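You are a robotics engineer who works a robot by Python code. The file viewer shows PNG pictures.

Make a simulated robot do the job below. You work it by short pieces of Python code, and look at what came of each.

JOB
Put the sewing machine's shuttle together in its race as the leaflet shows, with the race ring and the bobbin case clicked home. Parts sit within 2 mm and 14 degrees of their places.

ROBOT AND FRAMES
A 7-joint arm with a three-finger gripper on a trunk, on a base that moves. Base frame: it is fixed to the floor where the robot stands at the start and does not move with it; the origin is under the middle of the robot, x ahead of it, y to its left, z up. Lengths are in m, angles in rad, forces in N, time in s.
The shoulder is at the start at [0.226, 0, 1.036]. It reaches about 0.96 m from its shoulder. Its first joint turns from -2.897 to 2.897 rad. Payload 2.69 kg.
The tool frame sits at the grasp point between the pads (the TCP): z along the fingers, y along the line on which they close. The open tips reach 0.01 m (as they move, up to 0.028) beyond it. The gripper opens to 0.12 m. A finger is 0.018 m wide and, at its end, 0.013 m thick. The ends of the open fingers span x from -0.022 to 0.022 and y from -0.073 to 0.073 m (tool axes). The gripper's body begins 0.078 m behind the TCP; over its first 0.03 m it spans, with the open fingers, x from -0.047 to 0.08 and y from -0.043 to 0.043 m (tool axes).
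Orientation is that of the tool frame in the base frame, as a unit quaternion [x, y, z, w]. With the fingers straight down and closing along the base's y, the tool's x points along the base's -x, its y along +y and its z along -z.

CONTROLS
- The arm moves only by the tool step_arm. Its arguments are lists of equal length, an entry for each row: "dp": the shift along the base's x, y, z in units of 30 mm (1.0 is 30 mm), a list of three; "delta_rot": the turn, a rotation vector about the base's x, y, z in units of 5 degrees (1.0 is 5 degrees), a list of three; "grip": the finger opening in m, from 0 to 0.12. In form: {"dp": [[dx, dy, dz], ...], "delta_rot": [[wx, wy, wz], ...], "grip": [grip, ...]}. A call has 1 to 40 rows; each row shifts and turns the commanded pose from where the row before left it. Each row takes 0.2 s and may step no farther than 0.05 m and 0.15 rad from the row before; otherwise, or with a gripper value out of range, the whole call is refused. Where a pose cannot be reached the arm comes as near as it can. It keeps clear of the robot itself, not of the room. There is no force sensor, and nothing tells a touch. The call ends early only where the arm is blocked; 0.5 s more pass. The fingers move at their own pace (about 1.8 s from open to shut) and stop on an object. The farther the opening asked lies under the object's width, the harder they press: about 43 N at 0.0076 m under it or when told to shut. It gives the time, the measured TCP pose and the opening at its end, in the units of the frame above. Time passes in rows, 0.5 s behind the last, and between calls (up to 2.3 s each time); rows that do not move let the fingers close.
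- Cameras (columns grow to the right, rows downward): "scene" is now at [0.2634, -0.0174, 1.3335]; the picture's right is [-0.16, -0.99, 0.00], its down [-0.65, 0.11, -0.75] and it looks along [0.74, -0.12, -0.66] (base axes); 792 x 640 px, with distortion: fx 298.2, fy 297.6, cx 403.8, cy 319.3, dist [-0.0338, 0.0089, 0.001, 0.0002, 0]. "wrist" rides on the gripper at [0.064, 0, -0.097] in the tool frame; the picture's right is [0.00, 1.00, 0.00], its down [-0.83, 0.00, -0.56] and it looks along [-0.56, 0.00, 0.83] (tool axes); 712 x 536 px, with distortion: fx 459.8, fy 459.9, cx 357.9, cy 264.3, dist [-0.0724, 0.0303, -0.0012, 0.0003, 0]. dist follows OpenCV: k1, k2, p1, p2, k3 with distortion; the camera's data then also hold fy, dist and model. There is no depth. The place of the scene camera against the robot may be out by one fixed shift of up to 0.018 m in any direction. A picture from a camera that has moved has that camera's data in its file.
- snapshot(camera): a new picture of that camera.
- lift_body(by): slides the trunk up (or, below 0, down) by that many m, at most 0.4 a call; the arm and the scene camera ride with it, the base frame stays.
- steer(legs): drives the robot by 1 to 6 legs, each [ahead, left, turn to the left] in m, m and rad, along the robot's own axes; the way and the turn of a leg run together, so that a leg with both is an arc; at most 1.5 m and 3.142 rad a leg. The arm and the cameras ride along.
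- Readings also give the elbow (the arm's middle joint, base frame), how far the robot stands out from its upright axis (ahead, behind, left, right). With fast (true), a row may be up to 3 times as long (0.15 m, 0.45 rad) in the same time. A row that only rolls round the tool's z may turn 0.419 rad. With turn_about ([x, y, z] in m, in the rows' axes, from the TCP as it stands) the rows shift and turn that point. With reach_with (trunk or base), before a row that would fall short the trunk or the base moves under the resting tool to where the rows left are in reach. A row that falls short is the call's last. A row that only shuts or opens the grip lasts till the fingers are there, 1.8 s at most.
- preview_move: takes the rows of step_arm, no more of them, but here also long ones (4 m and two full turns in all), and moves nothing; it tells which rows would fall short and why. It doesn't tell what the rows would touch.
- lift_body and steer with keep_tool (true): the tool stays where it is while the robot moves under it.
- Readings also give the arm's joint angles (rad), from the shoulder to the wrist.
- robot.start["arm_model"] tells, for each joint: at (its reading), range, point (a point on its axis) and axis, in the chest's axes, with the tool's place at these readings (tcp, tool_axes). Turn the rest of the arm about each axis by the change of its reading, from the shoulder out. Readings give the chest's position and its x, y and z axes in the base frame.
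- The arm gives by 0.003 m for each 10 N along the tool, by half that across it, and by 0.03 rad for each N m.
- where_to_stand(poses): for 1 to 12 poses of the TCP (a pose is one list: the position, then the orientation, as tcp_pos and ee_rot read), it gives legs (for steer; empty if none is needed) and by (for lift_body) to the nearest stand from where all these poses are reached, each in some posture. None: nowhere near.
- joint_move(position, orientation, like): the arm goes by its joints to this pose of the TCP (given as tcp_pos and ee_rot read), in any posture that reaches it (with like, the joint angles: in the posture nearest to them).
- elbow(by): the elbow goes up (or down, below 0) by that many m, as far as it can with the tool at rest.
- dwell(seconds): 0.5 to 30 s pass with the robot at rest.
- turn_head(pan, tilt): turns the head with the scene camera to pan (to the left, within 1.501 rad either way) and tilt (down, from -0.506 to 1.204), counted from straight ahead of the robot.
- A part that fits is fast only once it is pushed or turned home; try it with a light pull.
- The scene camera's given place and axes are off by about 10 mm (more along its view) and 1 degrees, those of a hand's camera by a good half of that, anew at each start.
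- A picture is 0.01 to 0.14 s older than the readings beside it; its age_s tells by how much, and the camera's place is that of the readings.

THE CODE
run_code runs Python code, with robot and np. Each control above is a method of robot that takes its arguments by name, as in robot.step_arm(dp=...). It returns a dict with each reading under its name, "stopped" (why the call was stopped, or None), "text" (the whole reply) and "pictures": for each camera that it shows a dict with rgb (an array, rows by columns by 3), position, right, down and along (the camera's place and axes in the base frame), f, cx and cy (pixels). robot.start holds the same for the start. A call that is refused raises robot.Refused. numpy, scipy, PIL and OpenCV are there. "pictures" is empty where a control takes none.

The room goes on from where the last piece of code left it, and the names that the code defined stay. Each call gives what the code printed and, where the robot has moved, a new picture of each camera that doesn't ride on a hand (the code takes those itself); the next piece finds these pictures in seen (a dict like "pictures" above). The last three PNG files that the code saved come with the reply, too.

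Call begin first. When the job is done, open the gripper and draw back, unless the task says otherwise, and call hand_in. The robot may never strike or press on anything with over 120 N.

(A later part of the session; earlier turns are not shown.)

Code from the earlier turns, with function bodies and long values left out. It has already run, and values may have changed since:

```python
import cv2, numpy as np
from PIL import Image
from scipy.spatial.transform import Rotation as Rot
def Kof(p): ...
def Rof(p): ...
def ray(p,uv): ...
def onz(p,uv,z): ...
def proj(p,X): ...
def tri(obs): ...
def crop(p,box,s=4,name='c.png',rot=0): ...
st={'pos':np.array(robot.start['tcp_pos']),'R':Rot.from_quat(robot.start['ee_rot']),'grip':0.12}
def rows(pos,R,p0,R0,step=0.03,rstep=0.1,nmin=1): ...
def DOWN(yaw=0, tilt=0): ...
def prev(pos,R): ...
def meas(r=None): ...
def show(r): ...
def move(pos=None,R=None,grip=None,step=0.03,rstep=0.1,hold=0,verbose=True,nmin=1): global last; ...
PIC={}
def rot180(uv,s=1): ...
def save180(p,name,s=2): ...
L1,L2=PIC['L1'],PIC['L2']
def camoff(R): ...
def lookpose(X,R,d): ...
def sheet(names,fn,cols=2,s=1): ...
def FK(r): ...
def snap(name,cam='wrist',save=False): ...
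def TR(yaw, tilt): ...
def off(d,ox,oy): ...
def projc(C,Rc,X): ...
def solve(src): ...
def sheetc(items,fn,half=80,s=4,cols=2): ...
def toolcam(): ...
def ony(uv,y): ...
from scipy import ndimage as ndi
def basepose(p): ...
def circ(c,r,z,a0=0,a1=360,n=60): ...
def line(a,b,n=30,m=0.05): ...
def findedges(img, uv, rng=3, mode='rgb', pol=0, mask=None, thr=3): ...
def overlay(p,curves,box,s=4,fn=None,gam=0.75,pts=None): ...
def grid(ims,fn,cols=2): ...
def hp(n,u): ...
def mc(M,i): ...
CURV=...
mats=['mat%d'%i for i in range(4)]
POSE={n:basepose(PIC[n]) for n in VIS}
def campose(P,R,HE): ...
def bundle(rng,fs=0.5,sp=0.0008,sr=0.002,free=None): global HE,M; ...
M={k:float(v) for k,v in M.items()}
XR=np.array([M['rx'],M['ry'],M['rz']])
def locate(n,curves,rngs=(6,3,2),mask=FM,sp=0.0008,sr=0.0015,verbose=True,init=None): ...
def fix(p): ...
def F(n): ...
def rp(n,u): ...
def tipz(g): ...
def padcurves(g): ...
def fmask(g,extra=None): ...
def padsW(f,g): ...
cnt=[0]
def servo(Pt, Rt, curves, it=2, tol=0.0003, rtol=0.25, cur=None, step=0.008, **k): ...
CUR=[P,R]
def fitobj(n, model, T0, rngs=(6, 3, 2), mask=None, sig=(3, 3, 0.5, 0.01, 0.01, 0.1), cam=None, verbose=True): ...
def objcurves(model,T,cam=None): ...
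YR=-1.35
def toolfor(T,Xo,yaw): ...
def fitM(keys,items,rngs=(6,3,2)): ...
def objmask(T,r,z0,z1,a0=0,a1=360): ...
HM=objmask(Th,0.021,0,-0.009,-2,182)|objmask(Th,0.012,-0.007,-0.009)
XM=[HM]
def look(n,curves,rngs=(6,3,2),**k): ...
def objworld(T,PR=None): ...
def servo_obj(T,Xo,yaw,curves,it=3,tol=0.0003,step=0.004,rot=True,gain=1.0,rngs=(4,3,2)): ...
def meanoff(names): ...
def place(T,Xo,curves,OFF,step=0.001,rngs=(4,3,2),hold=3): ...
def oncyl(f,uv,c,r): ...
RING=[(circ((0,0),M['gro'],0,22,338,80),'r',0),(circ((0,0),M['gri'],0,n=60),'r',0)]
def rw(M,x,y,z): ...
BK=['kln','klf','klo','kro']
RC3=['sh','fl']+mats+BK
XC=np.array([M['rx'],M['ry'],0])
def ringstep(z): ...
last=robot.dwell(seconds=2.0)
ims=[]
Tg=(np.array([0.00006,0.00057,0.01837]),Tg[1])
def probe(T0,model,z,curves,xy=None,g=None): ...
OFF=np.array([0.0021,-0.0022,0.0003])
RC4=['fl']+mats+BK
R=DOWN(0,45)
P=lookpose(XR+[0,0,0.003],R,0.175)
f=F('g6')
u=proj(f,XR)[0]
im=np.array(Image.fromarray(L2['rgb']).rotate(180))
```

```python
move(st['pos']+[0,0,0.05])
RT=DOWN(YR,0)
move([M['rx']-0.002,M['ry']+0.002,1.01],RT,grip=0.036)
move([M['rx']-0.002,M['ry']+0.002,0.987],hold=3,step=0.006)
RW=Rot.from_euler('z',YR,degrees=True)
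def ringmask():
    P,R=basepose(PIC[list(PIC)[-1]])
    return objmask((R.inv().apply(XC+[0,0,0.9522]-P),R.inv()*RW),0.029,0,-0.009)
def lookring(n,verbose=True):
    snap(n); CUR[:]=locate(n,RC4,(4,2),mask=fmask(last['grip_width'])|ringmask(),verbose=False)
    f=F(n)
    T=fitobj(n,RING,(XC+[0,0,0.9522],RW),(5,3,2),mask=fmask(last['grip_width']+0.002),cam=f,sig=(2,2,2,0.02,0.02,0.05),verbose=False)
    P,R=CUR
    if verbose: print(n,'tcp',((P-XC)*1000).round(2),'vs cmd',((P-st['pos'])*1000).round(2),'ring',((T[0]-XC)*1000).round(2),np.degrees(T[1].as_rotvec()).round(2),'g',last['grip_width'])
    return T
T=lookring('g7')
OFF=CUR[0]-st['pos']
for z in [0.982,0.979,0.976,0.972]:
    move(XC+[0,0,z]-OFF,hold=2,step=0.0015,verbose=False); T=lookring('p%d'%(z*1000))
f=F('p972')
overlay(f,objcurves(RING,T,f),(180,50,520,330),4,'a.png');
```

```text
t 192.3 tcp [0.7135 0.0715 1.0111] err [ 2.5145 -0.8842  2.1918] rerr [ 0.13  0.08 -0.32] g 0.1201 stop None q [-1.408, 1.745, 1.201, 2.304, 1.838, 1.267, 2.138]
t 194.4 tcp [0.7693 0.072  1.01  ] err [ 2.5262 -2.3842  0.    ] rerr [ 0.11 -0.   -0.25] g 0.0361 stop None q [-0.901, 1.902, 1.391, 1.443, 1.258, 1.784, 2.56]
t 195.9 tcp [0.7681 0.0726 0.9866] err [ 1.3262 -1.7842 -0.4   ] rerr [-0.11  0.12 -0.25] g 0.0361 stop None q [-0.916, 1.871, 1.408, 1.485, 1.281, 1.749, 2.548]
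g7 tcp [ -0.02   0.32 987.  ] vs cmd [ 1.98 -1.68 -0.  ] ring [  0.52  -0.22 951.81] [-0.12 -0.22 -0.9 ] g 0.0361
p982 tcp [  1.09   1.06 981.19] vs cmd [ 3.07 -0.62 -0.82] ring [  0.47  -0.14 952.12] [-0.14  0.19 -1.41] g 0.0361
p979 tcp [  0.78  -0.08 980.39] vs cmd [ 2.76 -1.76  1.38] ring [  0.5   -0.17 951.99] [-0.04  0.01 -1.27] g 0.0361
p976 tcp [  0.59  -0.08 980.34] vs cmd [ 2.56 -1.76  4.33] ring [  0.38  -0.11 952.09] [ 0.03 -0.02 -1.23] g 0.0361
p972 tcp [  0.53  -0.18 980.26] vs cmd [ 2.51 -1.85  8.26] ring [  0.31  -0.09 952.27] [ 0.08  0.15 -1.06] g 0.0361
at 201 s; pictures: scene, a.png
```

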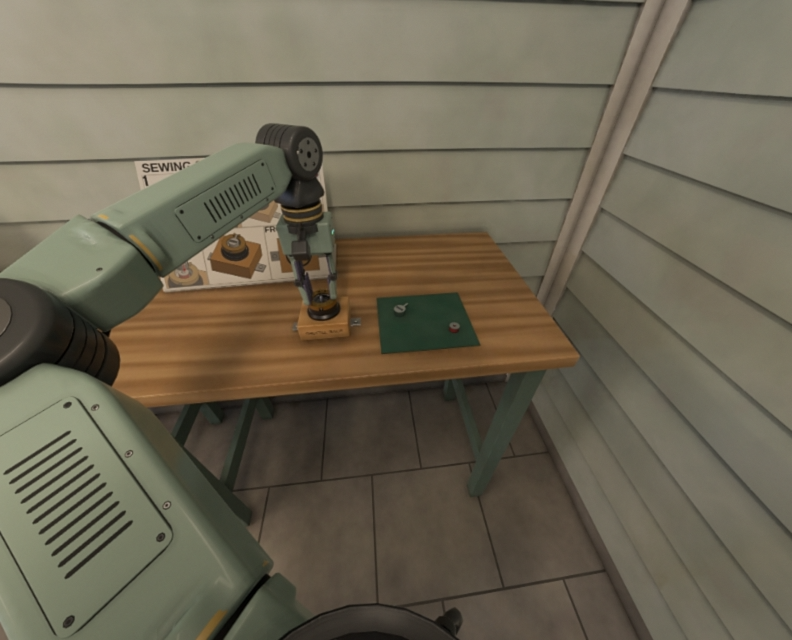

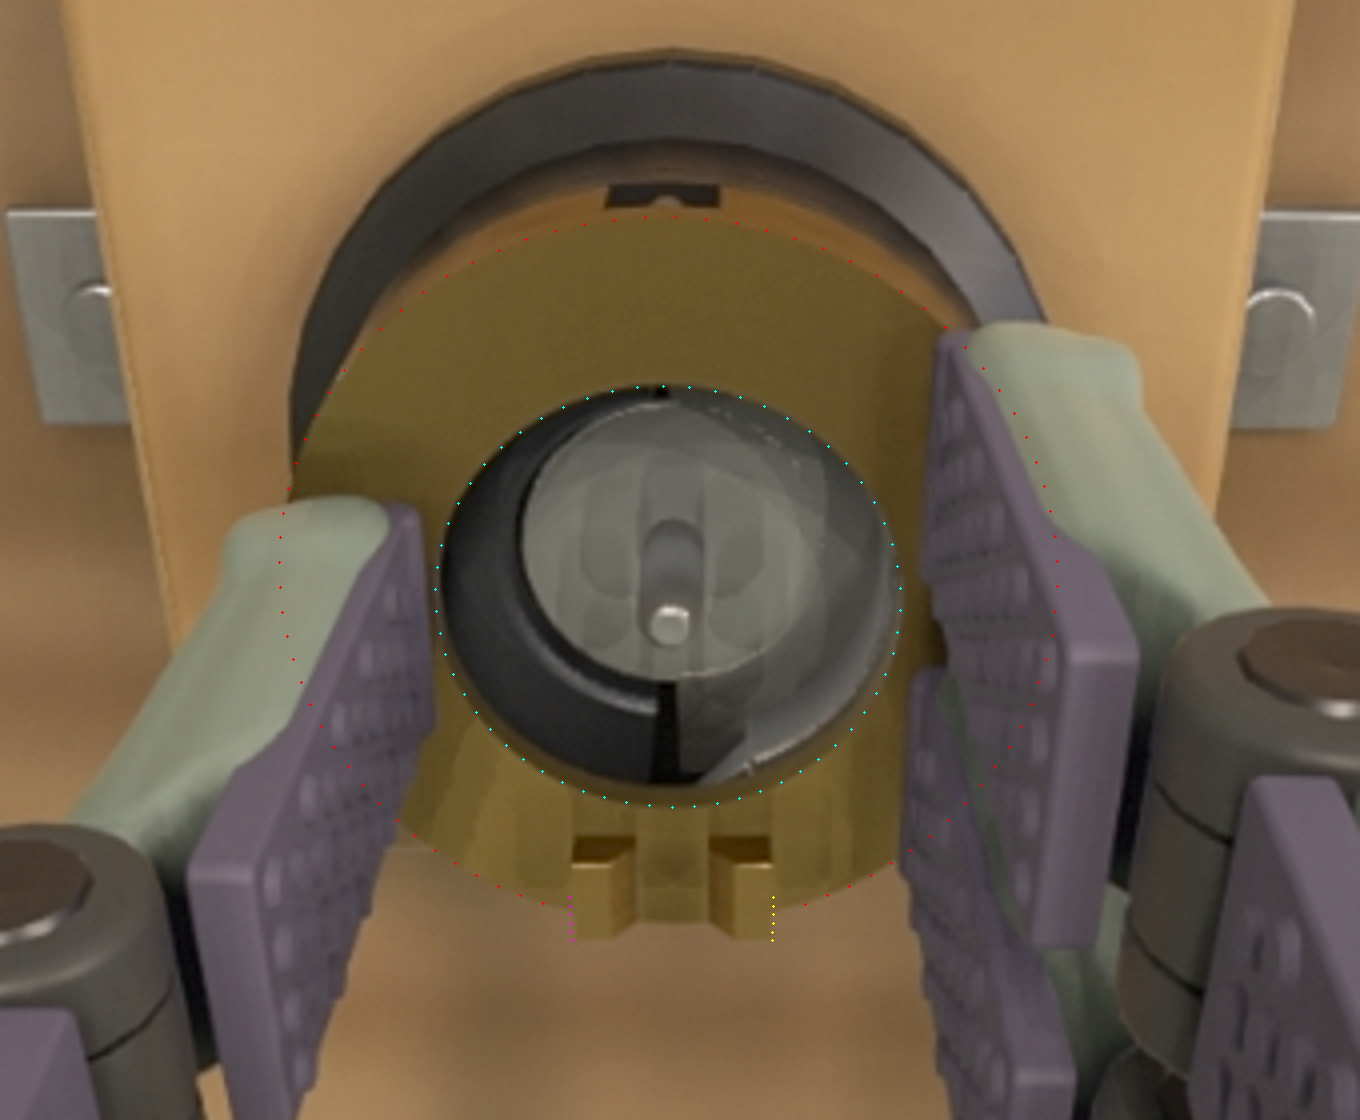

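```python
move(XC+[0,0,0.9675]-OFF,hold=5,step=0.0015,verbose=False); T=lookring('p967')
move(XC+[0,0,0.988]-OFF,hold=2,step=0.003,verbose=False); T=lookring('p988')
move(grip=0.068,hold=2)
move(XC+[0.0003,-0.0007,0.9728]-OFF,hold=2,step=0.003,verbose=False); T=lookring('q0')
```

```text
p967 tcp [  0.49  -0.32 980.19] vs cmd [ 2.47 -2.   12.69] ring [  0.38  -0.08 952.16] [-0.04  0.11 -0.94] g 0.0365
p988 tcp [  0.68  -0.33 988.44] vs cmd [ 2.66 -2.01  0.44] ring [  0.37  -0.15 952.1 ] [ 0.02  0.04 -1.15] g 0.036
t 205.4 tcp [0.7685 0.0714 0.9894] err [ 1.7015 -2.6615  1.3954] rerr [-0.11  0.   -0.14] g 0.068 stop None q [-0.913, 1.871, 1.407, 1.48, 1.281, 1.752, 2.548]
q0 tcp [  0.37  -1.38 973.47] vs cmd [ 2.05 -2.35  0.66] ring [  0.37  -0.07 952.19] [-0.05  0.17 -1.14] g 0.068
at 207 s; pictures: scene
```

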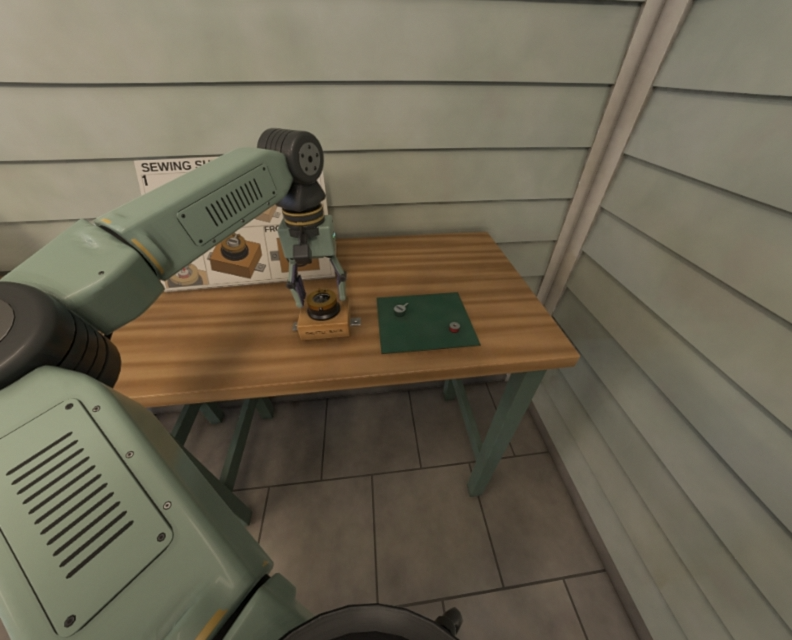

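```python
move(st['pos']+[0,0.0006,0],hold=2,verbose=False); T=lookring('q1')
move(grip=0.061,hold=1,verbose=False)
move(grip=0.0565,hold=4,verbose=False); T=lookring('q2')
move(st['pos']+[0,0,0.0015],hold=2,step=0.0005,verbose=False); T=lookring('q3')
move(st['pos']+[0,0,0.0015],hold=2,step=0.0005,verbose=False); T=lookring('q4')
```

```text
q1 tcp [  0.52  -0.34 972.45] vs cmd [ 2.19 -1.91 -0.35] ring [  0.39  -0.06 952.11] [-0.05  0.08 -0.73] g 0.068
q2 tcp [  0.54  -0.52 972.51] vs cmd [ 2.21 -2.1  -0.29] ring [  0.38  -0.07 952.19] [-0.03  0.14 -0.75] g 0.0573
q3 tcp [  0.6   -0.5  972.56] vs cmd [ 2.28 -2.08 -1.74] ring [  0.37  -0.08 952.23] [-0.02  0.22 -0.81] g 0.0573
q4 tcp [  0.74   0.48 976.55] vs cmd [ 2.42 -1.09  0.74] ring [ -1.49   0.94 955.93] [-1.56 -1.22 -0.67] g 0.0573
at 212 s; pictures: scene
```

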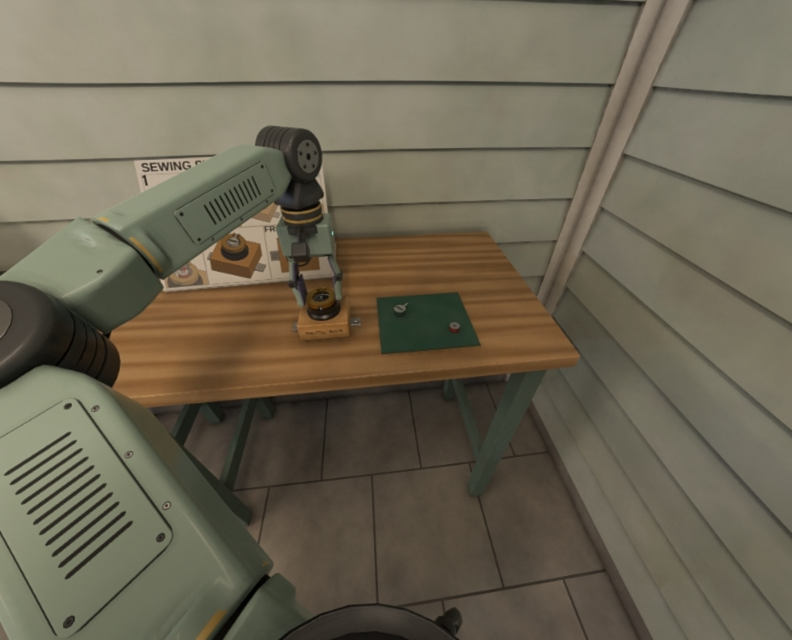

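```python
Tq=fitobj('q4',RING,(np.array([0.0002,0.00057,0.0203]),Tg[1]),(6,4,2),mask=fmask(0.06),sig=(3,3,3,0.1,0.1,0.1))
X,Ro=objworld(Tq); print(((X-XC)*1000).round(2),np.degrees(Ro.as_rotvec()).round(2))
move(st['pos']+[0,0,-0.0035],hold=2,step=0.001,verbose=False); T=lookring('q5')
move(grip=0.07,hold=2,verbose=False); T=lookring('q6')
z0=st['pos'].copy()+[0,0,0.002]
seq=[0,1.5,3,1.5,0,1.5,0.2,1.7,3.2,0.4,1.9,3.4,0.6,2.1,0.8,2.3,3.8,1.0,2.5,1.2,2.7,4.2]
for i,dz in enumerate(seq):
    move(z0+[0,0,dz/1000],hold=2,step=0.0005 if i and dz>seq[i-1] else 0.001,verbose=False); T=lookring('fa%d'%i,False)
    print(dz,'z',round(CUR[0][2]*1000,2),'vs cmd',((CUR[0]-st['pos'])*1000).round(2),last['joint angles'])
```

```text
obj n 115 med 0.2 d mm [ 0.   -0.05  0.53] deg [-0.14 -0.15 -0.11] t [ 0.2   0.52 20.83]
[  0.55   0.98 955.72] [ 0.03 -0.09 -0.71]
q5 tcp [  0.13   0.18 973.69] vs cmd [ 1.8  -1.4   1.39] ring [ -0.1    0.6  952.96] [-0.02 -0.51 -0.53] g 0.0573
q6 tcp [  0.06   0.79 973.23] vs cmd [ 1.74 -0.79  0.93] ring [  0.25   0.21 952.02] [-0.03  0.04 -0.61] g 0.0701
0 z 974.3 vs cmd [ 1.8  -0.81 -0.  ] [-0.923, 1.852, 1.417, 1.504, 1.295, 1.733, 2.543]
1.5 z 975.32 vs cmd [ 1.82 -0.67 -0.48] [-0.923, 1.852, 1.417, 1.503, 1.295, 1.733, 2.543]
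3 z 976.58 vs cmd [ 1.57 -1.65 -0.73] [-0.922, 1.854, 1.415, 1.503, 1.293, 1.735, 2.541]
1.5 z 975.67 vs cmd [ 1.58 -1.71 -0.14] [-0.922, 1.854, 1.417, 1.503, 1.293, 1.733, 2.541]
0 z 973.45 vs cmd [ 1.68 -1.64 -0.85] [-0.922, 1.85, 1.419, 1.506, 1.297, 1.731, 2.539]
1.5 z 975.6 vs cmd [ 1.43 -1.67 -0.21] [-0.922, 1.854, 1.415, 1.503, 1.293, 1.735, 2.539]
0.2 z 974.51 vs cmd [ 1.57 -1.6   0.01] [-0.922, 1.852, 1.417, 1.504, 1.295, 1.733, 2.539]
1.7 z 976.66 vs cmd [ 1.43 -1.62  0.66] [-0.922, 1.854, 1.415, 1.503, 1.293, 1.735, 2.541]
3.2 z 976.6 vs cmd [ 1.43 -1.62 -0.9 ] [-0.922, 1.854, 1.415, 1.503, 1.293, 1.735, 2.541]
0.4 z 975.63 vs cmd [ 1.43 -1.49  0.93] [-0.922, 1.854, 1.415, 1.504, 1.293, 1.735, 2.539]
1.9 z 976.61 vs cmd [ 2.36 -1.72  0.4 ] [-0.92, 1.854, 1.415, 1.499, 1.293, 1.737, 2.543]
3.4 z 977.59 vs cmd [ 2.31 -1.73 -0.11] [-0.918, 1.855, 1.415, 1.497, 1.293, 1.737, 2.543]
0.6 z 975.4 vs cmd [ 2.29 -1.68  0.5 ] [-0.92, 1.852, 1.417, 1.501, 1.295, 1.735, 2.541]
2.1 z 977.35 vs cmd [ 1.26 -1.55  0.95] [-0.922, 1.855, 1.414, 1.503, 1.292, 1.737, 2.541]
0.8 z 976.38 vs cmd [ 2.55 -0.67  1.28] [-0.92, 1.854, 1.415, 1.497, 1.295, 1.737, 2.545]
2.3 z 977.65 vs cmd [ 1.99 -1.18  1.05] [-0.92, 1.855, 1.414, 1.497, 1.293, 1.738, 2.543]
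3.8 z 979.68 vs cmd [ 1.73 -2.18  1.58] [-0.918, 1.857, 1.412, 1.497, 1.29, 1.74, 2.541]
1.0 z 976.2 vs cmd [ 2.2  -1.44  0.89] [-0.92, 1.854, 1.415, 1.499, 1.295, 1.735, 2.543]
2.5 z 977.39 vs cmd [ 1.24 -1.11  0.58] [-0.923, 1.854, 1.414, 1.503, 1.293, 1.737, 2.541]
1.2 z 977.36 vs cmd [ 1.26 -1.09  1.86] [-0.923, 1.854, 1.414, 1.501, 1.293, 1.737, 2.541]
2.7 z 978.76 vs cmd [ 1.19 -1.11  1.75] [-0.922, 1.855, 1.412, 1.501, 1.292, 1.74, 2.543]
4.2 z 979.8 vs cmd [ 1.54 -1.51  1.3 ] [-0.92, 1.857, 1.41, 1.497, 1.29, 1.74, 2.543]
at 239 s; pictures: scene
```

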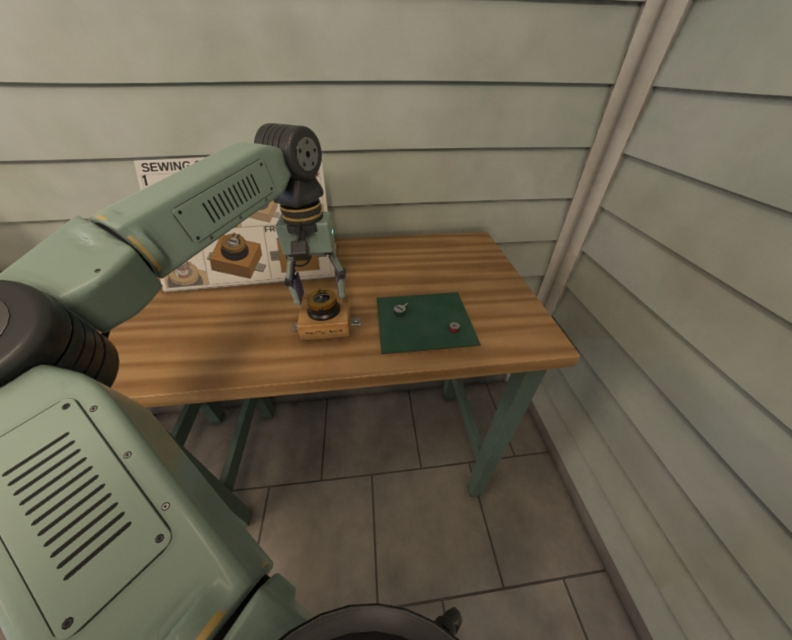

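```python
def goto(P,yaw=YR,it=3,tol=0.0003,ztol=0.001,fn=None,step=0.002):
    fn=fn or lookring
    for i in range(it):
        move(st['pos']+(np.array(P)-CUR[0])*(1 if i==0 else 0.7),DOWN(yaw,0),hold=2,step=step,verbose=False); cnt[0]+=1; T=fn('t%d'%cnt[0],False)
        e=CUR[0]-P
        if np.abs(e[:2]).max()<tol and abs(e[2])<ztol: break
    print('goto err',(e*1000).round(2),'tries',i+1)
    return T
def nxt():
    cnt[0]+=1; return 't%d'%cnt[0]
def twist(g=0.0568,ang=3):
    T=lookring(nxt())
    goto(np.array([T[0][0],T[0][1]-0.00055,0.973]),it=5)
    move(grip=0.061,hold=1,verbose=False); lookring(nxt())
    move(grip=g,hold=4,verbose=False); lookring(nxt())
    move(R=DOWN(YR+ang,0),hold=2,rstep=0.01,verbose=False); lookring(nxt()); print('   hand yaw',np.degrees((CUR[1]*DOWN(0,0).inv()).as_rotvec()).round(2))
    move(R=DOWN(YR,0),hold=2,rstep=0.01,verbose=False); lookring(nxt())
print('control'); twist()
move(grip=0.068,hold=2,verbose=False); T=lookring(nxt())
```

```text
control
t70 tcp [ -0.14   0.06 979.82] vs cmd [ 1.53 -1.51  1.31] ring [  0.24   0.25 952.03] [ 0.04  0.06 -0.76] g 0.0701
goto err [-0.27 -0.22  0.49] tries 1
t72 tcp [  0.03  -0.28 973.38] vs cmd [ 1.32 -1.49  1.69] ring [  0.24   0.23 952.11] [ 0.02  0.23 -0.6 ] g 0.061
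t73 tcp [  0.11  -0.48 973.41] vs cmd [ 1.4  -1.69  1.72] ring [  0.37  -0.08 952.27] [-0.04  0.26 -0.94] g 0.0576
t74 tcp [  0.27  -0.38 972.93] vs cmd [ 1.56 -1.59  1.24] ring [  0.41  -0.05 952.16] [-0.01  0.15 -1.06] g 0.0576
   hand yaw [-0.2   0.39  1.6 ]
t75 tcp [  1.05  -0.63 972.69] vs cmd [ 2.34 -1.84  1.  ] ring [  0.37  -0.15 952.21] [ 0.03  0.16 -0.53] g 0.0571
t76 tcp [  0.97  -0.46 972.71] vs cmd [ 2.26 -1.67  1.02] ring [  0.4   -0.14 952.15] [-0.01  0.06 -1.19] g 0.0684
at 247 s; pictures: scene
```

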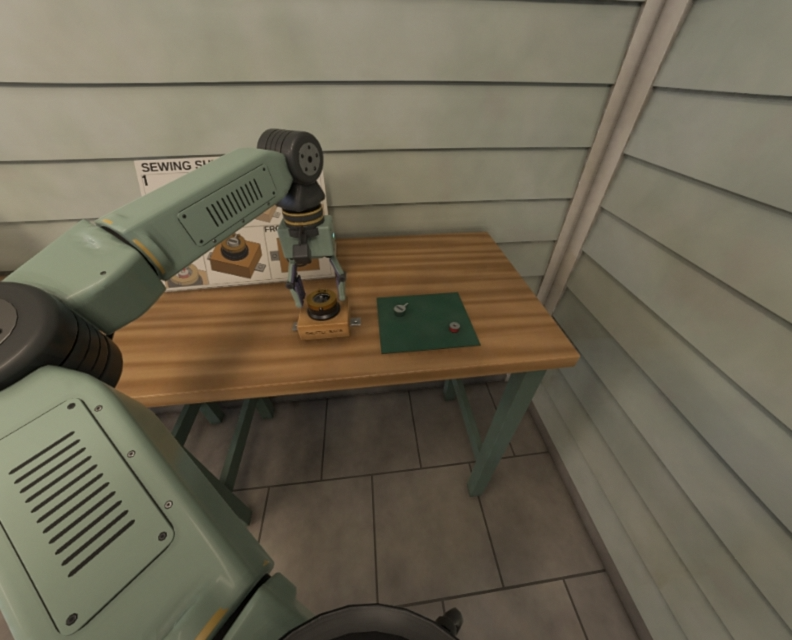

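```python
HOME=XC+[0.00037,-0.00009,0]
move(st['pos']+[0,0,0.018],step=0.004,verbose=False)
move(grip=0.036,hold=2,verbose=False); lookring(nxt())
goto(HOME+[0,0,0.983],it=3)
move(st['pos']+[0,0,-0.009],hold=4,step=0.001,verbose=False); lookring(nxt())
move(st['pos']+[0,0,0.012],hold=1,step=0.0015,verbose=False); lookring(nxt())
move(st['pos']+[0,0,0.03],step=0.01,verbose=False)
YB=-1.35
MC=mats+['case','bob']
XM[0]=np.zeros_like(HM)
move([M['bx'],M['by'],1.02],DOWN(YB,0),grip=0.036)
move([M['bx']-0.001,M['by']+0.002,0.94],hold=3,step=0.015)
CUR[:]=look('b2',MC)
f=F('b2')
overlay(f,[proj(f,CURV[c][0](M)) for c in MC],(0,0,712,536),2,'a.png');
```

```text
t77 tcp [  0.37  -0.36 990.92] vs cmd [ 1.66 -1.57  1.23] ring [  0.38  -0.1  951.89] [-0.15 -0.14 -1.25] g 0.0361
goto err [ 0.73 -0.18  0.63] tries 3
t81 tcp [ -0.04   0.45 980.33] vs cmd [ 0.98 -2.04  7.01] ring [  0.38  -0.1  952.26] [-0.05  0.27 -0.66] g 0.0361
t82 tcp [  1.3   -0.16 985.41] vs cmd [ 2.33 -2.65  0.09] ring [  0.45  -0.13 951.9 ] [-0.12 -0.16 -1.04] g 0.0361
t 260.6 tcp [ 0.7148 -0.196   1.0231] err [ 2.234 -2.41   3.1  ] rerr [ 0.23  0.34 -0.03] g 0.0361 stop None q [-0.442, 1.984, 1.419, 1.508, 1.159, 1.74, 2.035]
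t 262.5 tcp [ 0.7142 -0.193   0.9419] err [ 2.634 -1.41   1.9  ] rerr [ 0.    0.23 -0.14] g 0.0361 stop None q [-0.476, 1.892, 1.51, 1.635, 1.243, 1.609, 1.993]
b2 n 125 med 0.1 d [ 1.2   0.14  0.69  0.92  2.1  -1.01] vs cmd [ 1.47 -2.14  1.86] [-0.1   0.33  0.11]
at 263 s; pictures: scene, a.png
```

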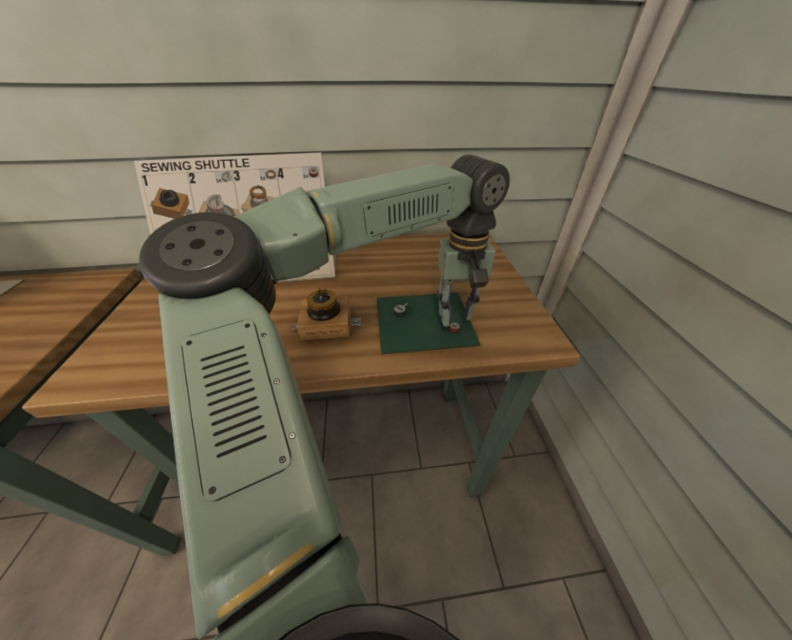

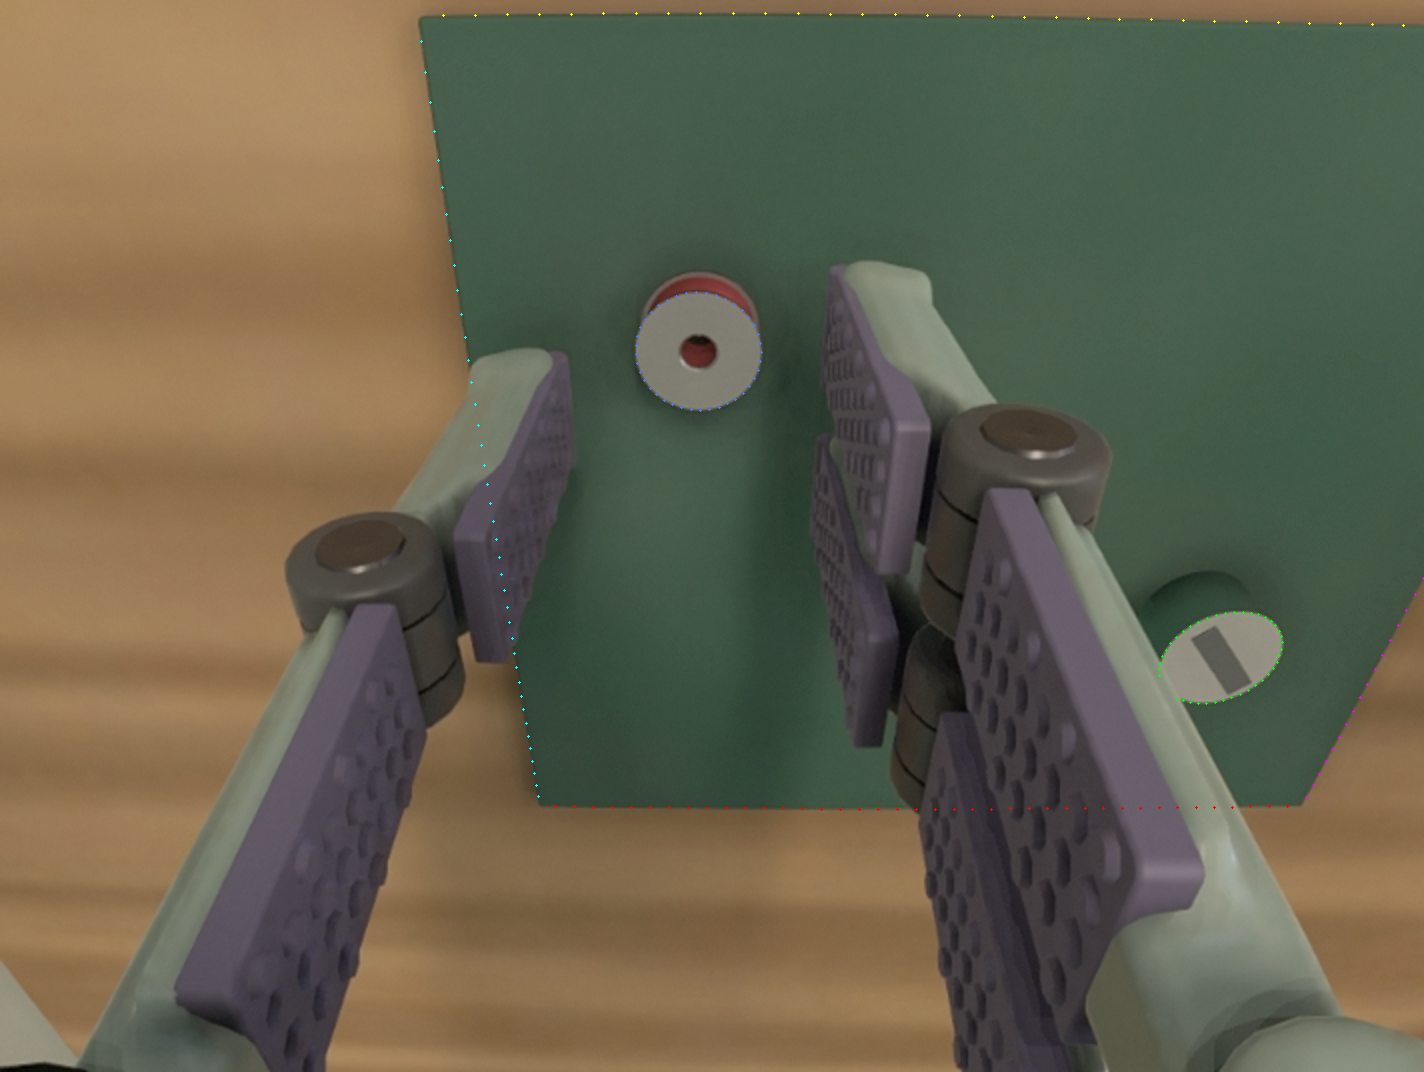

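```python
def lookmat(n,verbose=True):
    CUR[:]=look(n,MC,(5,3,2),verbose=False)
    if verbose: print(n,'tcp',(CUR[0]*1000).round(2),'vs cmd',((CUR[0]-st['pos'])*1000).round(2),'g',last['grip_width'])
PB=np.array([M['bx'],M['by']-0.0005,0.8887+0.028])
goto(PB+[0,0,0.01],YB,it=1,fn=lookmat,step=0.005)
goto(PB,YB,it=5,tol=0.0004,ztol=0.0005,fn=lookmat,step=0.003)
P,R=CUR
Tb=(R.inv().apply(np.array([M['bx'],M['by'],M['bz']])-P),R.inv()*RW); print(Tb[0]*1000)
BOB=[(circ((0,0),M['br'],0,n=60),'gray',0)]
move(grip=0.024,hold=1)
move(grip=0.017,hold=3); snap('b3')
T=fitobj('b3',BOB,Tb,mask=fmask(0.023),sig=(3,3,0.3,0.01,0.01,0.01))
move(st['pos']+[0,0,0.02],step=0.004,hold=1); snap('b4')
T=fitobj('b4',BOB,T,mask=fmask(0.023),sig=(3,3,0.3,0.01,0.01,0.01))
grid([overlay(PIC[n],objcurves(BOB,T)+[proj(toolcam(),T[0]+T[1].apply(circ((0,0),M['br'],-0.0114,100,260,20)))],(270,120,430,280),4) for n in ['b3','b4']],'a.png')
```

```text
goto err [ 0.02  1.09 -1.03] tries 1
goto err [0.01 0.3  0.29] tries 4
[-0.1256  0.1904 23.2615]
t 268.2 tcp [ 0.7134 -0.1931  0.9176] err [ 0.8293 -0.2376  1.2522] rerr [ 0.    0.23 -0.14] g 0.0247 stop None q [-0.48, 1.862, 1.539, 1.662, 1.274, 1.576, 1.981]
t 269.4 tcp [ 0.7134 -0.1931  0.9176] err [ 0.8293 -0.2376  1.2522] rerr [ 0.    0.23 -0.14] g 0.0203 stop None q [-0.48, 1.862, 1.539, 1.662, 1.274, 1.576, 1.981]
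  obj n 45 med 0.09 d mm [-0.26  0.48  0.04] deg [-0.39  0.21 -0.  ] t [-0.39  0.67 23.3 ]
t 271.0 tcp [ 0.7141 -0.1917  0.9374] err [1.5293 1.1624 1.0522] rerr [ 0.    0.23 -0.14] g 0.0203 stop None q [-0.478, 1.885, 1.513, 1.641, 1.251, 1.604, 1.991]
  obj n 45 med 0.07 d mm [-0.04 -0.    0.04] deg [-0.28  0.22 -0.  ] t [-0.42  0.66 23.34]
at 271 s; pictures: scene, a.png
```

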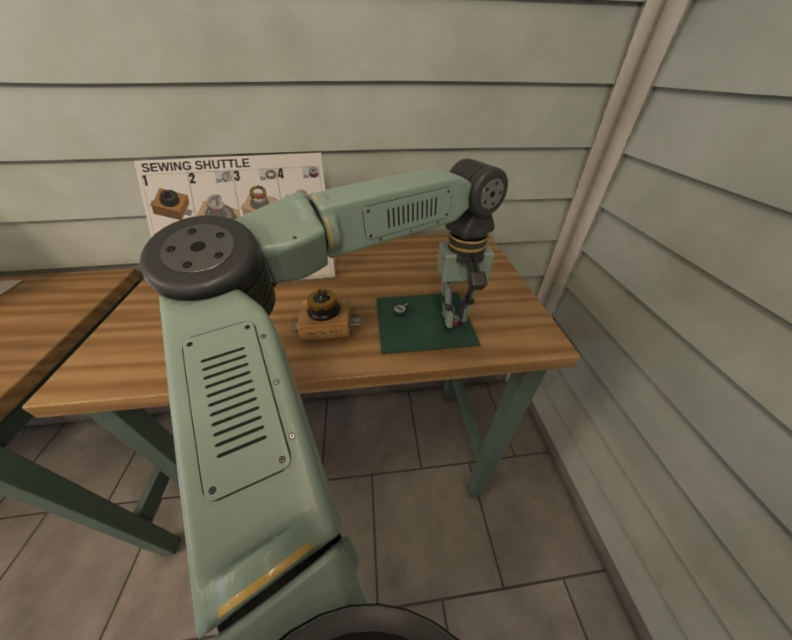

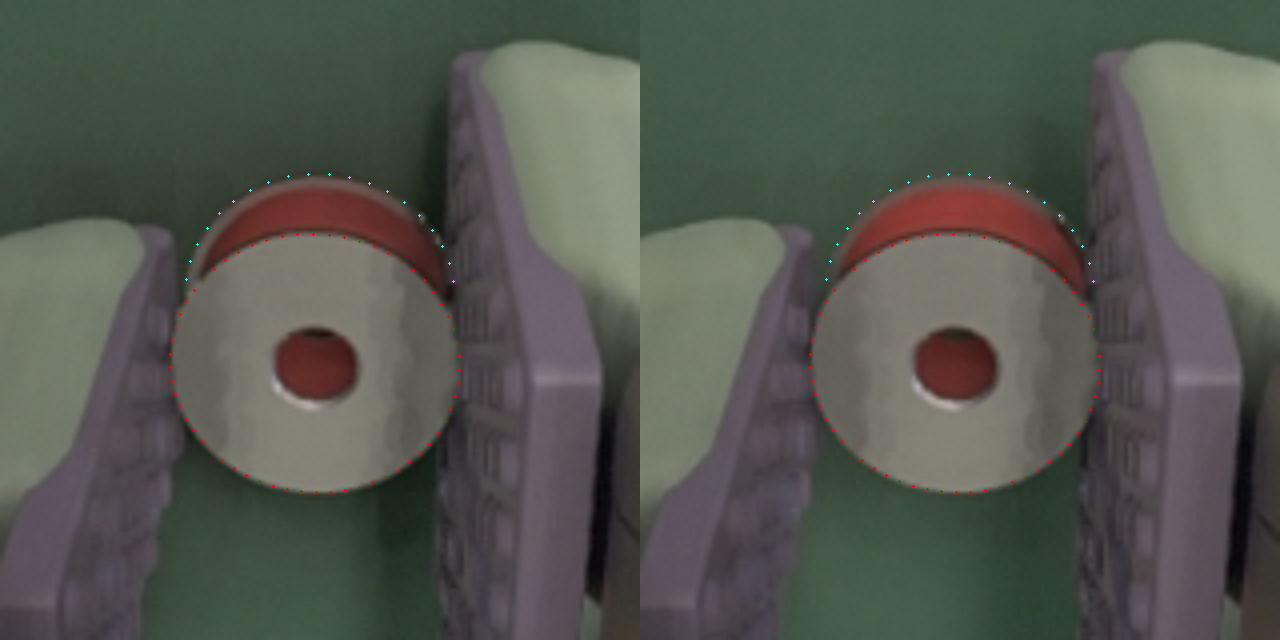

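```python
Tb=(T[0].copy(),Tb[1])
def posttop(n,z=0.956):
    f=F(n); u=proj(f,[M['rx'],M['ry'],z])[0]; x0,y0=int(u[0])-9,int(u[1])-9
    g=f['rgb'][y0:y0+19,x0:x0+19].astype(float).mean(2); th=(np.percentile(g,50)+np.percentile(g,93))/2
    lab,k=ndi.label(g>th); m=ndi.binary_fill_holes(lab==lab[9,9]); cy,cx=ndi.center_of_mass(m)
    return onz(f,(x0+cx,y0+cy),z),m.sum(),(f,(x0+cx,y0+cy))
obs=[]
for n in ['g7','p982','p972','p988','t77','t81','t82','q0','t76']:
    X,a,o=posttop(n); print(n,((X-XC)*1000).round(2),a); obs.append(o)
print(tri(obs[:1]+[(F('g6'),(int(proj(F('g6'),XR)[0][0]-120)+725.5/6-.5,int(proj(F('g6'),XR)[0][1]-100)+770/6-.5))]))
M.update(Gx=HOME[0],Gy=HOME[1],Gz=0.9522)
CURV['Go']=(lambda M:circ((M['Gx'],M['Gy']),M['gro'],M['Gz'],22,338,80),'r',0)
CURV['Gi']=(lambda M:circ((M['Gx'],M['Gy']),M['gri'],M['Gz'],n=50),'rb',0)
RC5=['Go','Gi','fl']+mats+BK
move([st['pos'][0],st['pos'][1],1.03],step=0.02)
Pt,Rt=toolfor(Tb,HOME+[0,0,0.956+0.0114+0.008],YR)
OFF=np.array([0.0018,-0.0017,0.0006])
move([Pt[0]-OFF[0],Pt[1]-OFF[1],1.03],DOWN(YR,0),step=0.02)
move(Pt-OFF,step=0.006,hold=3)
XM[0]=objmask(Tb,0.0105,0,-0.0114)
CUR[:]=look('b5',RC5,(4,3,2)); X,Ro=objworld(Tb); print((X-XC)*1000,np.degrees(Ro.as_rotvec()))
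f=F('b5')
overlay(f,[proj(f,CURV[c][0](M)) for c in ['Go','Gi','fl']]+objcurves(BOB,Tb),(180,50,520,330),4,'a.png');
```

```text
g7 [ -0.41   0.19 956.  ] 67
p982 [ -0.36   0.3  956.  ] 79
p972 [ -0.41   0.22 956.  ] 77
p988 [ -0.47   0.27 956.  ] 74
t77 [ -0.49   0.31 956.  ] 73
t81 [ -0.42   0.27 956.  ] 75
t82 [ -0.47   0.28 956.  ] 72
q0 [ -0.47   0.33 956.  ] 81
t76 [ -0.46   0.22 956.  ] 83
(array([0.7685, 0.0726, 0.9557]), [array([ 0.1, -0. ]), array([-0.,  0.])])
t 272.5 tcp [ 0.7148 -0.1939  1.0307] err [ 2.2293 -1.0376  0.7   ] rerr [-0.11  0.23 -0.14] g 0.0203 stop None q [-0.45, 1.991, 1.408, 1.506, 1.152, 1.747, 2.039]
t 275.7 tcp [0.7694 0.0712 1.0327] err [ 2.3568 -2.1216  2.7   ] rerr [-0.11  0.35 -0.14] g 0.0203 stop None q [-0.885, 1.92, 1.358, 1.4, 1.248, 1.829, 2.573]
t 277.5 tcp [0.7693 0.0709 1.0007] err [ 2.2568 -2.4216  2.5563] rerr [ 0.    0.23 -0.14] g 0.0203 stop None q [-0.901, 1.876, 1.386, 1.456, 1.279, 1.784, 2.552]
b5 n 183 med 0.12 d [ 0.38 -0.68 -0.68  0.2   2.26 -0.92] vs cmd [ 2.8  -2.03  1.9 ] [-0.04  0.2   0.1 ]
[  1.4252  -0.4561 976.6949] [-0.0801 -0.1347 -1.3793]
at 278 s; pictures: scene, a.png
```

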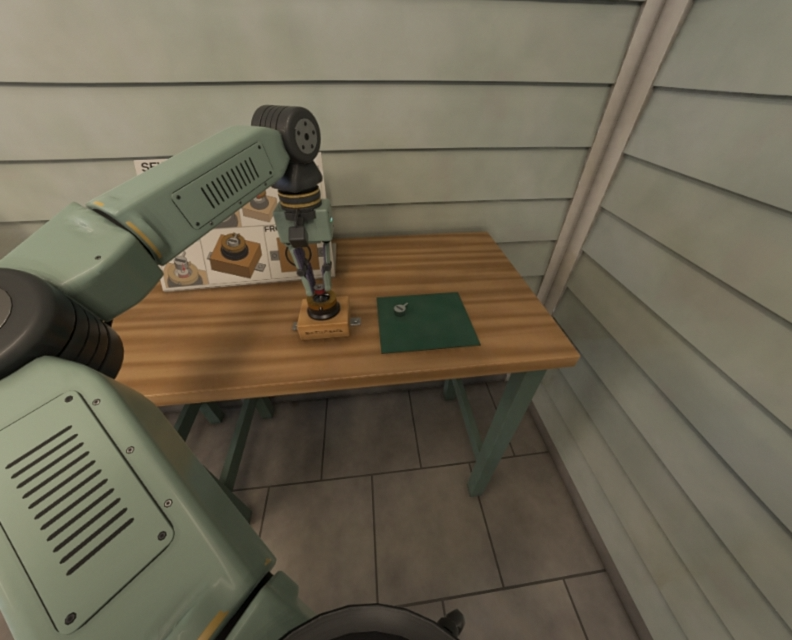

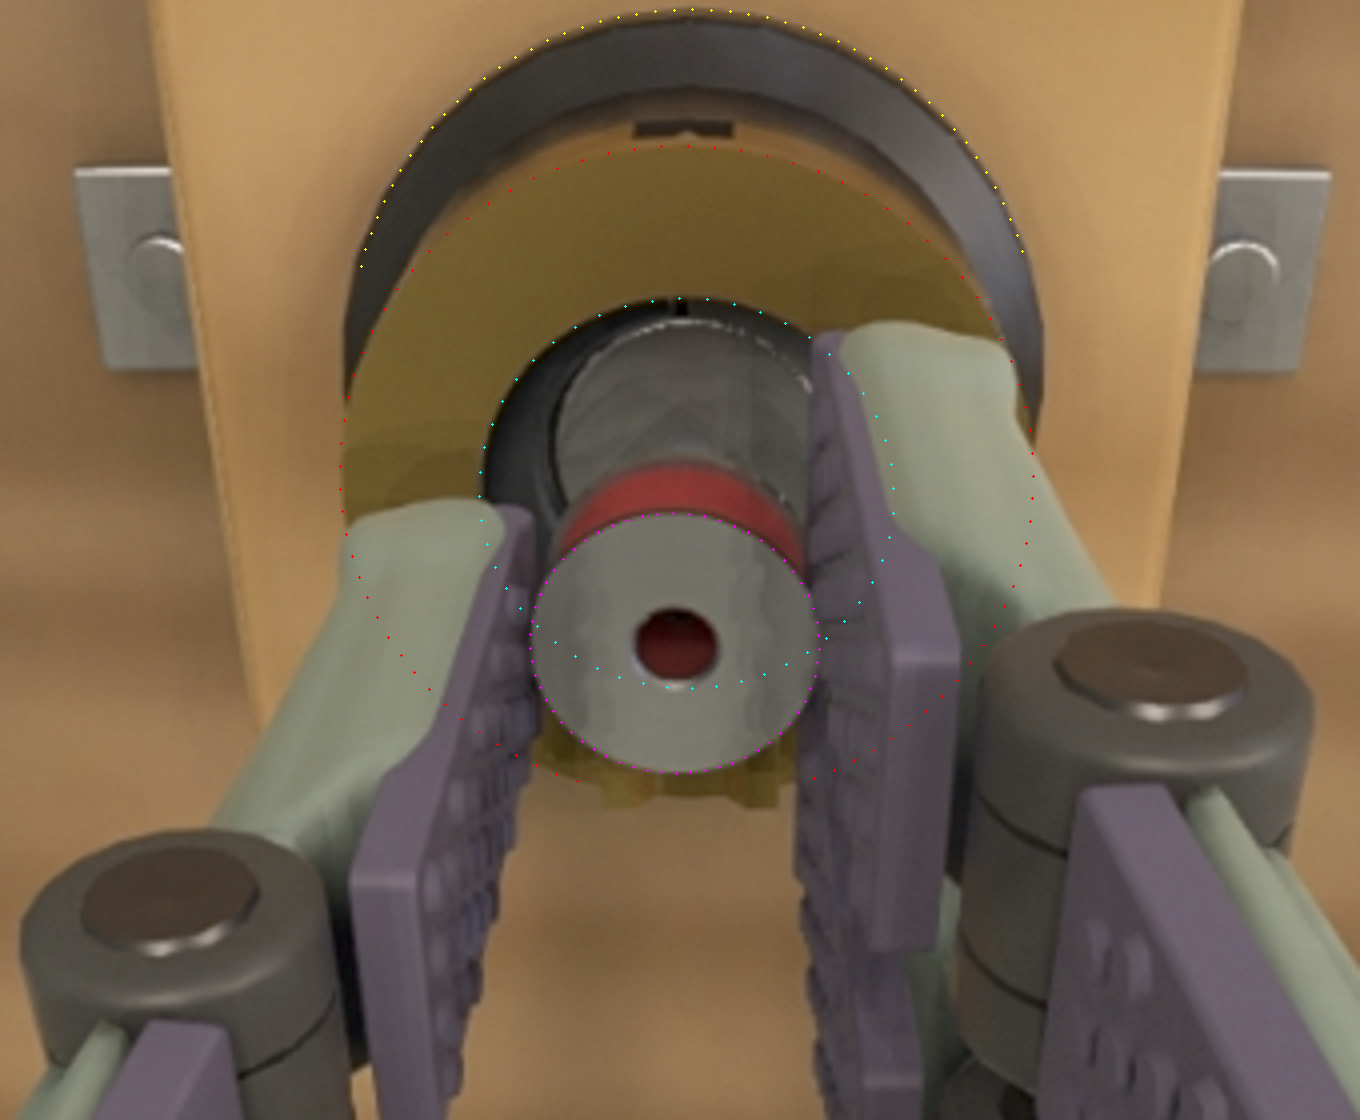

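```python
PC=XC+[-0.00025,0.0002,0]
hist=[CUR[0]-st['pos']]
def step_obj(T0,model,Xo,curves,g,step=0.001,k=3):
    P,R=CUR; O=np.mean(hist[-k:],0)
    move(np.array(Xo)-R.apply(T0[0])-O,hold=2,step=step,verbose=False)
    n=nxt(); CUR[:]=look(n,curves,(4,2),verbose=False)
    T=fitobj(n,model,T0,(5,2),mask=fmask(g),sig=(2,2,1,0.02,0.02,0.03),verbose=False)
    X,Ro=objworld(T); Xh,_=objworld(T0); d=CUR[0]-st['pos']
    print(n,'aim z %.1f'%(Xo[2]*1000),'obj',((X-[Xo[0],Xo[1],0])*1000).round(2),'slip',((T[0]-T0[0])*1000).round(2),'vs cmd',(d*1000).round(2),np.degrees(Ro.as_rotvec()).round(1),'g',last['grip_width'])
    return n,T,X-Xo,d
for z in [0.973,0.9705,0.969]:
    n,T,e,d=step_obj(Tb,BOB,PC+[0,0,z],RC5,0.023); hist.append(d)
for z in [0.9665,0.964]:
    n,T,e,d=step_obj(Tb,BOB,PC+[0,0,z],RC5,0.023)
    if abs(e[2])>0.0018 or np.abs(T[0]-Tb[0]).max()>0.001: print('check'); break
f=F(n)
overlay(f,[proj(f,CURV[c][0](M)) for c in ['Go','Gi']]+objcurves(BOB,Tb),(230,80,470,300),5,'a.png');
```

```text
t88 aim z 973.0 obj [ -0.42   0.85 973.08] slip [ 0.02 -0.   -0.08] vs cmd [ 2.41 -1.18  1.89] [ 0.6  0.3 -1.4] g 0.0203
t89 aim z 970.5 obj [ -0.65  -0.25 970.5 ] slip [ 0.02  0.   -0.07] vs cmd [ 1.99 -1.86  1.82] [ 0.7  0.3 -1.4] g 0.0203
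t90 aim z 969.0 obj [  0.43  -0.6  969.15] slip [ 0.02 -0.   -0.07] vs cmd [ 2.84 -2.3   1.95] [ 0.7  0.3 -1.4] g 0.0203
t91 aim z 966.5 obj [  0.44  -0.66 966.64] slip [ 0.02  0.   -0.05] vs cmd [ 2.87 -2.44  1.97] [ 0.8  0.3 -1.4] g 0.0203
t92 aim z 964.0 obj [ -0.38  -0.59 963.71] slip [ 0.05 -0.   -0.14] vs cmd [ 2.06 -2.37  1.46] [ 0.7  0.1 -1.4] g 0.0203
at 283 s; pictures: scene, a.png
```

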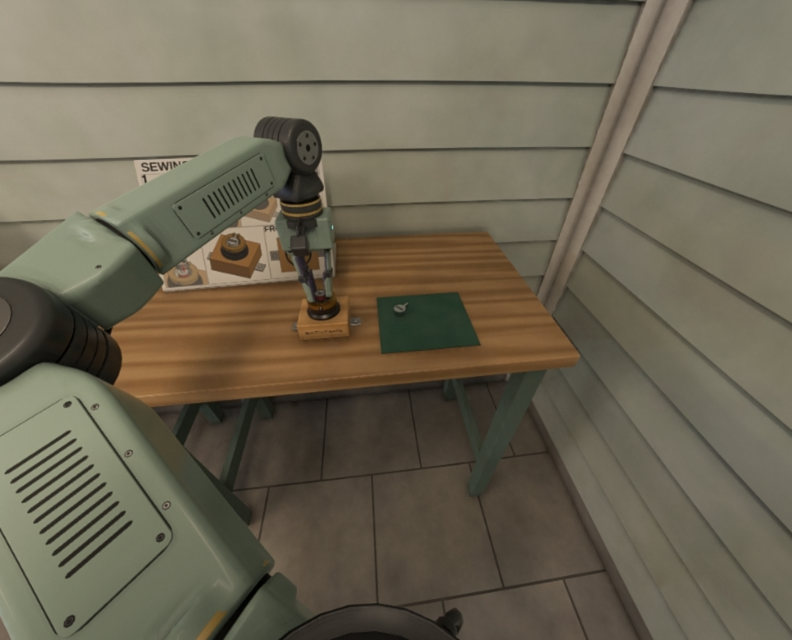

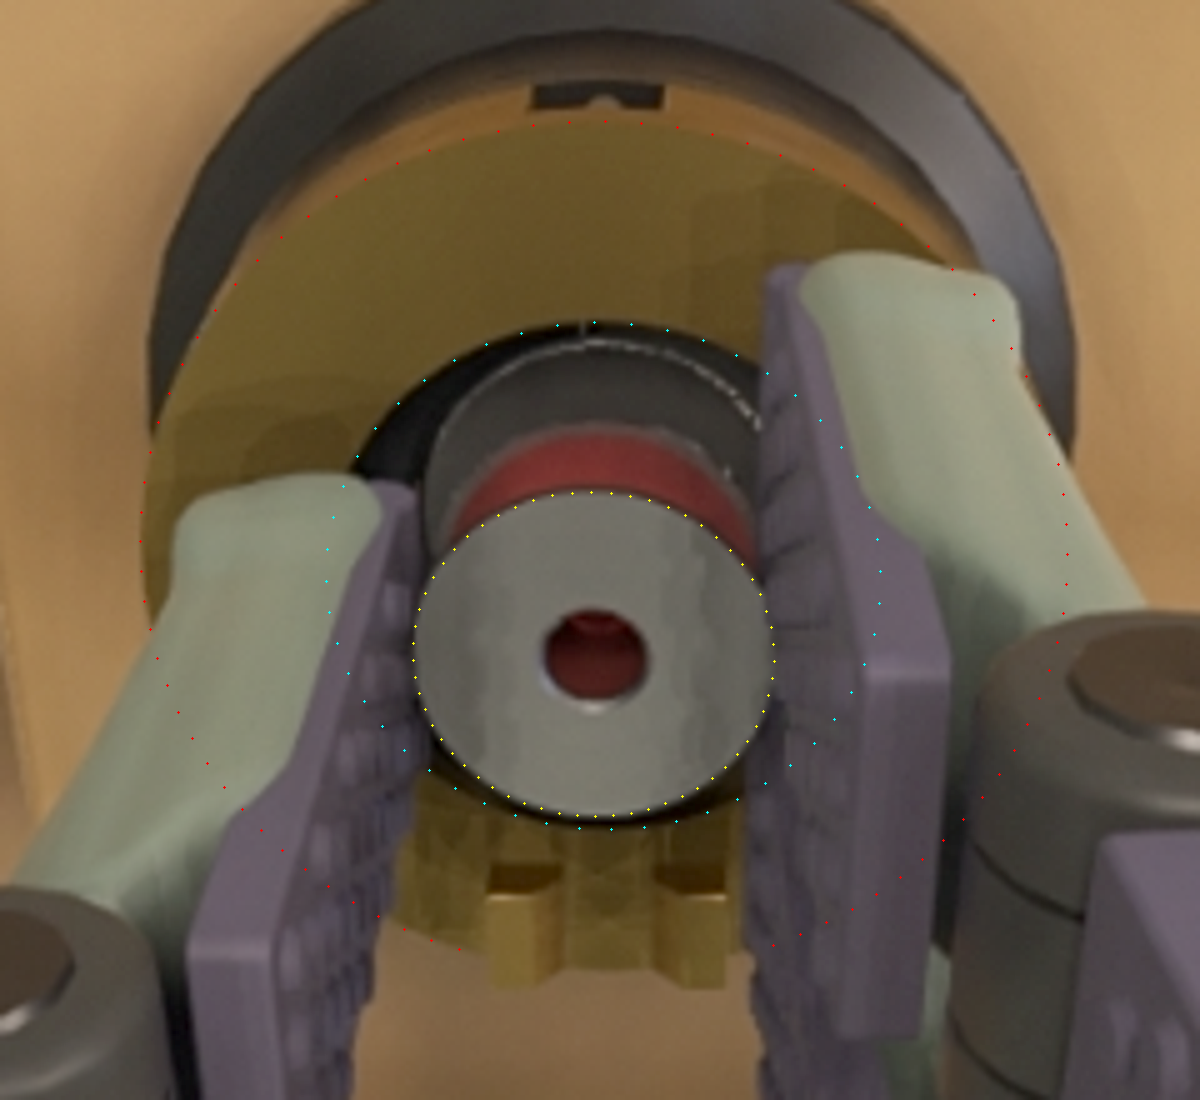

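```python
hist.append(d)
for z in [0.961,0.9582]:
    n,T,e,d=step_obj(Tb,BOB,PC+[0,0,z],RC5,0.023)
move(grip=0.028,hold=3); snap('b6')
move(st['pos']+[0,0,0.02],step=0.004)
move(st['pos']+[0,0,0.02],grip=0.09,hold=4)
XM[0]=np.zeros_like(HM)
R=DOWN(0,32); move(lookpose(XR+[0,0,0.008],R,0.175),R,hold=3); look('b7',['fl']+mats+BK)
f=F('b7'); u=proj(f,XR)[0]
T=fitobj('b7',BOB,(PC+[0,0,0.9536],RW),(4,3,2),cam=f,sig=(0.4,0.4,3,0.02,0.02,0.01))
T2=fitobj('b7',RING,(HOME+[0,0,0.9522],RW),(4,3,2),cam=f,sig=(1,1,2,0.02,0.02,0.1))
grid([overlay(PIC['b6'],[],(260,110,440,290),4),overlay(f,objcurves(BOB,T,f),(u[0]-90,u[1]-80,u[0]+90,u[1]+100),4)],'a.png')
```

```text
t93 aim z 961.0 obj [  0.75   0.47 961.7 ] slip [ 0.09  0.01 -0.23] vs cmd [ 3.17 -1.71  2.21] [ 0.7  0.2 -1.4] g 0.0203
t94 aim z 958.2 obj [  0.08   0.15 958.28] slip [ 0.09  0.   -0.21] vs cmd [ 2.44 -2.03  1.62] [ 0.7  0.1 -1.4] g 0.0203
t 286.6 tcp [0.7687 0.0725 0.9824] err [ 2.7893 -1.6138  2.5989] rerr [ 0.    0.23 -0.14] g 0.0273 stop None q [-0.915, 1.852, 1.401, 1.491, 1.297, 1.758, 2.541]
t 288.2 tcp [0.7679 0.0727 1.002 ] err [ 1.9893 -1.4138  2.1989] rerr [ 0.    0.23 -0.14] g 0.0273 stop None q [-0.906, 1.878, 1.381, 1.461, 1.278, 1.787, 2.55]
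t 289.4 tcp [0.7665 0.0733 1.0233] err [ 0.5893 -0.8138  3.4989] rerr [-0.11  0.23 -0.14] g 0.0896 stop None q [-0.901, 1.902, 1.36, 1.431, 1.258, 1.817, 2.56]
t 291.2 tcp [0.7168 0.0709 0.9783] err [ 1.9276 -1.4842  1.6664] rerr [ 0.13  0.2  -0.44] g 0.0898 stop None q [-1.318, 1.784, 1.276, 2.168, 1.665, 1.344, 2.22]
b7 n 116 med 0.14 d [ 0.2  -0.45  0.65 -0.91  3.54 -1.82] vs cmd [ 2.37 -1.67  0.98] [ 0.05  0.36 -0.39]
  obj n 60 med 0.07 d mm [ 0.03  0.29 -0.07] deg [ 0.06 -0.14 -0.  ] t [768.55  72.87 953.53]
  obj n 143 med 0.06 d mm [ 0.24 -0.05  0.11] deg [ 0.05  0.28 -0.34] t [769.38  72.24 952.31]
at 291 s; pictures: scene, a.png
```

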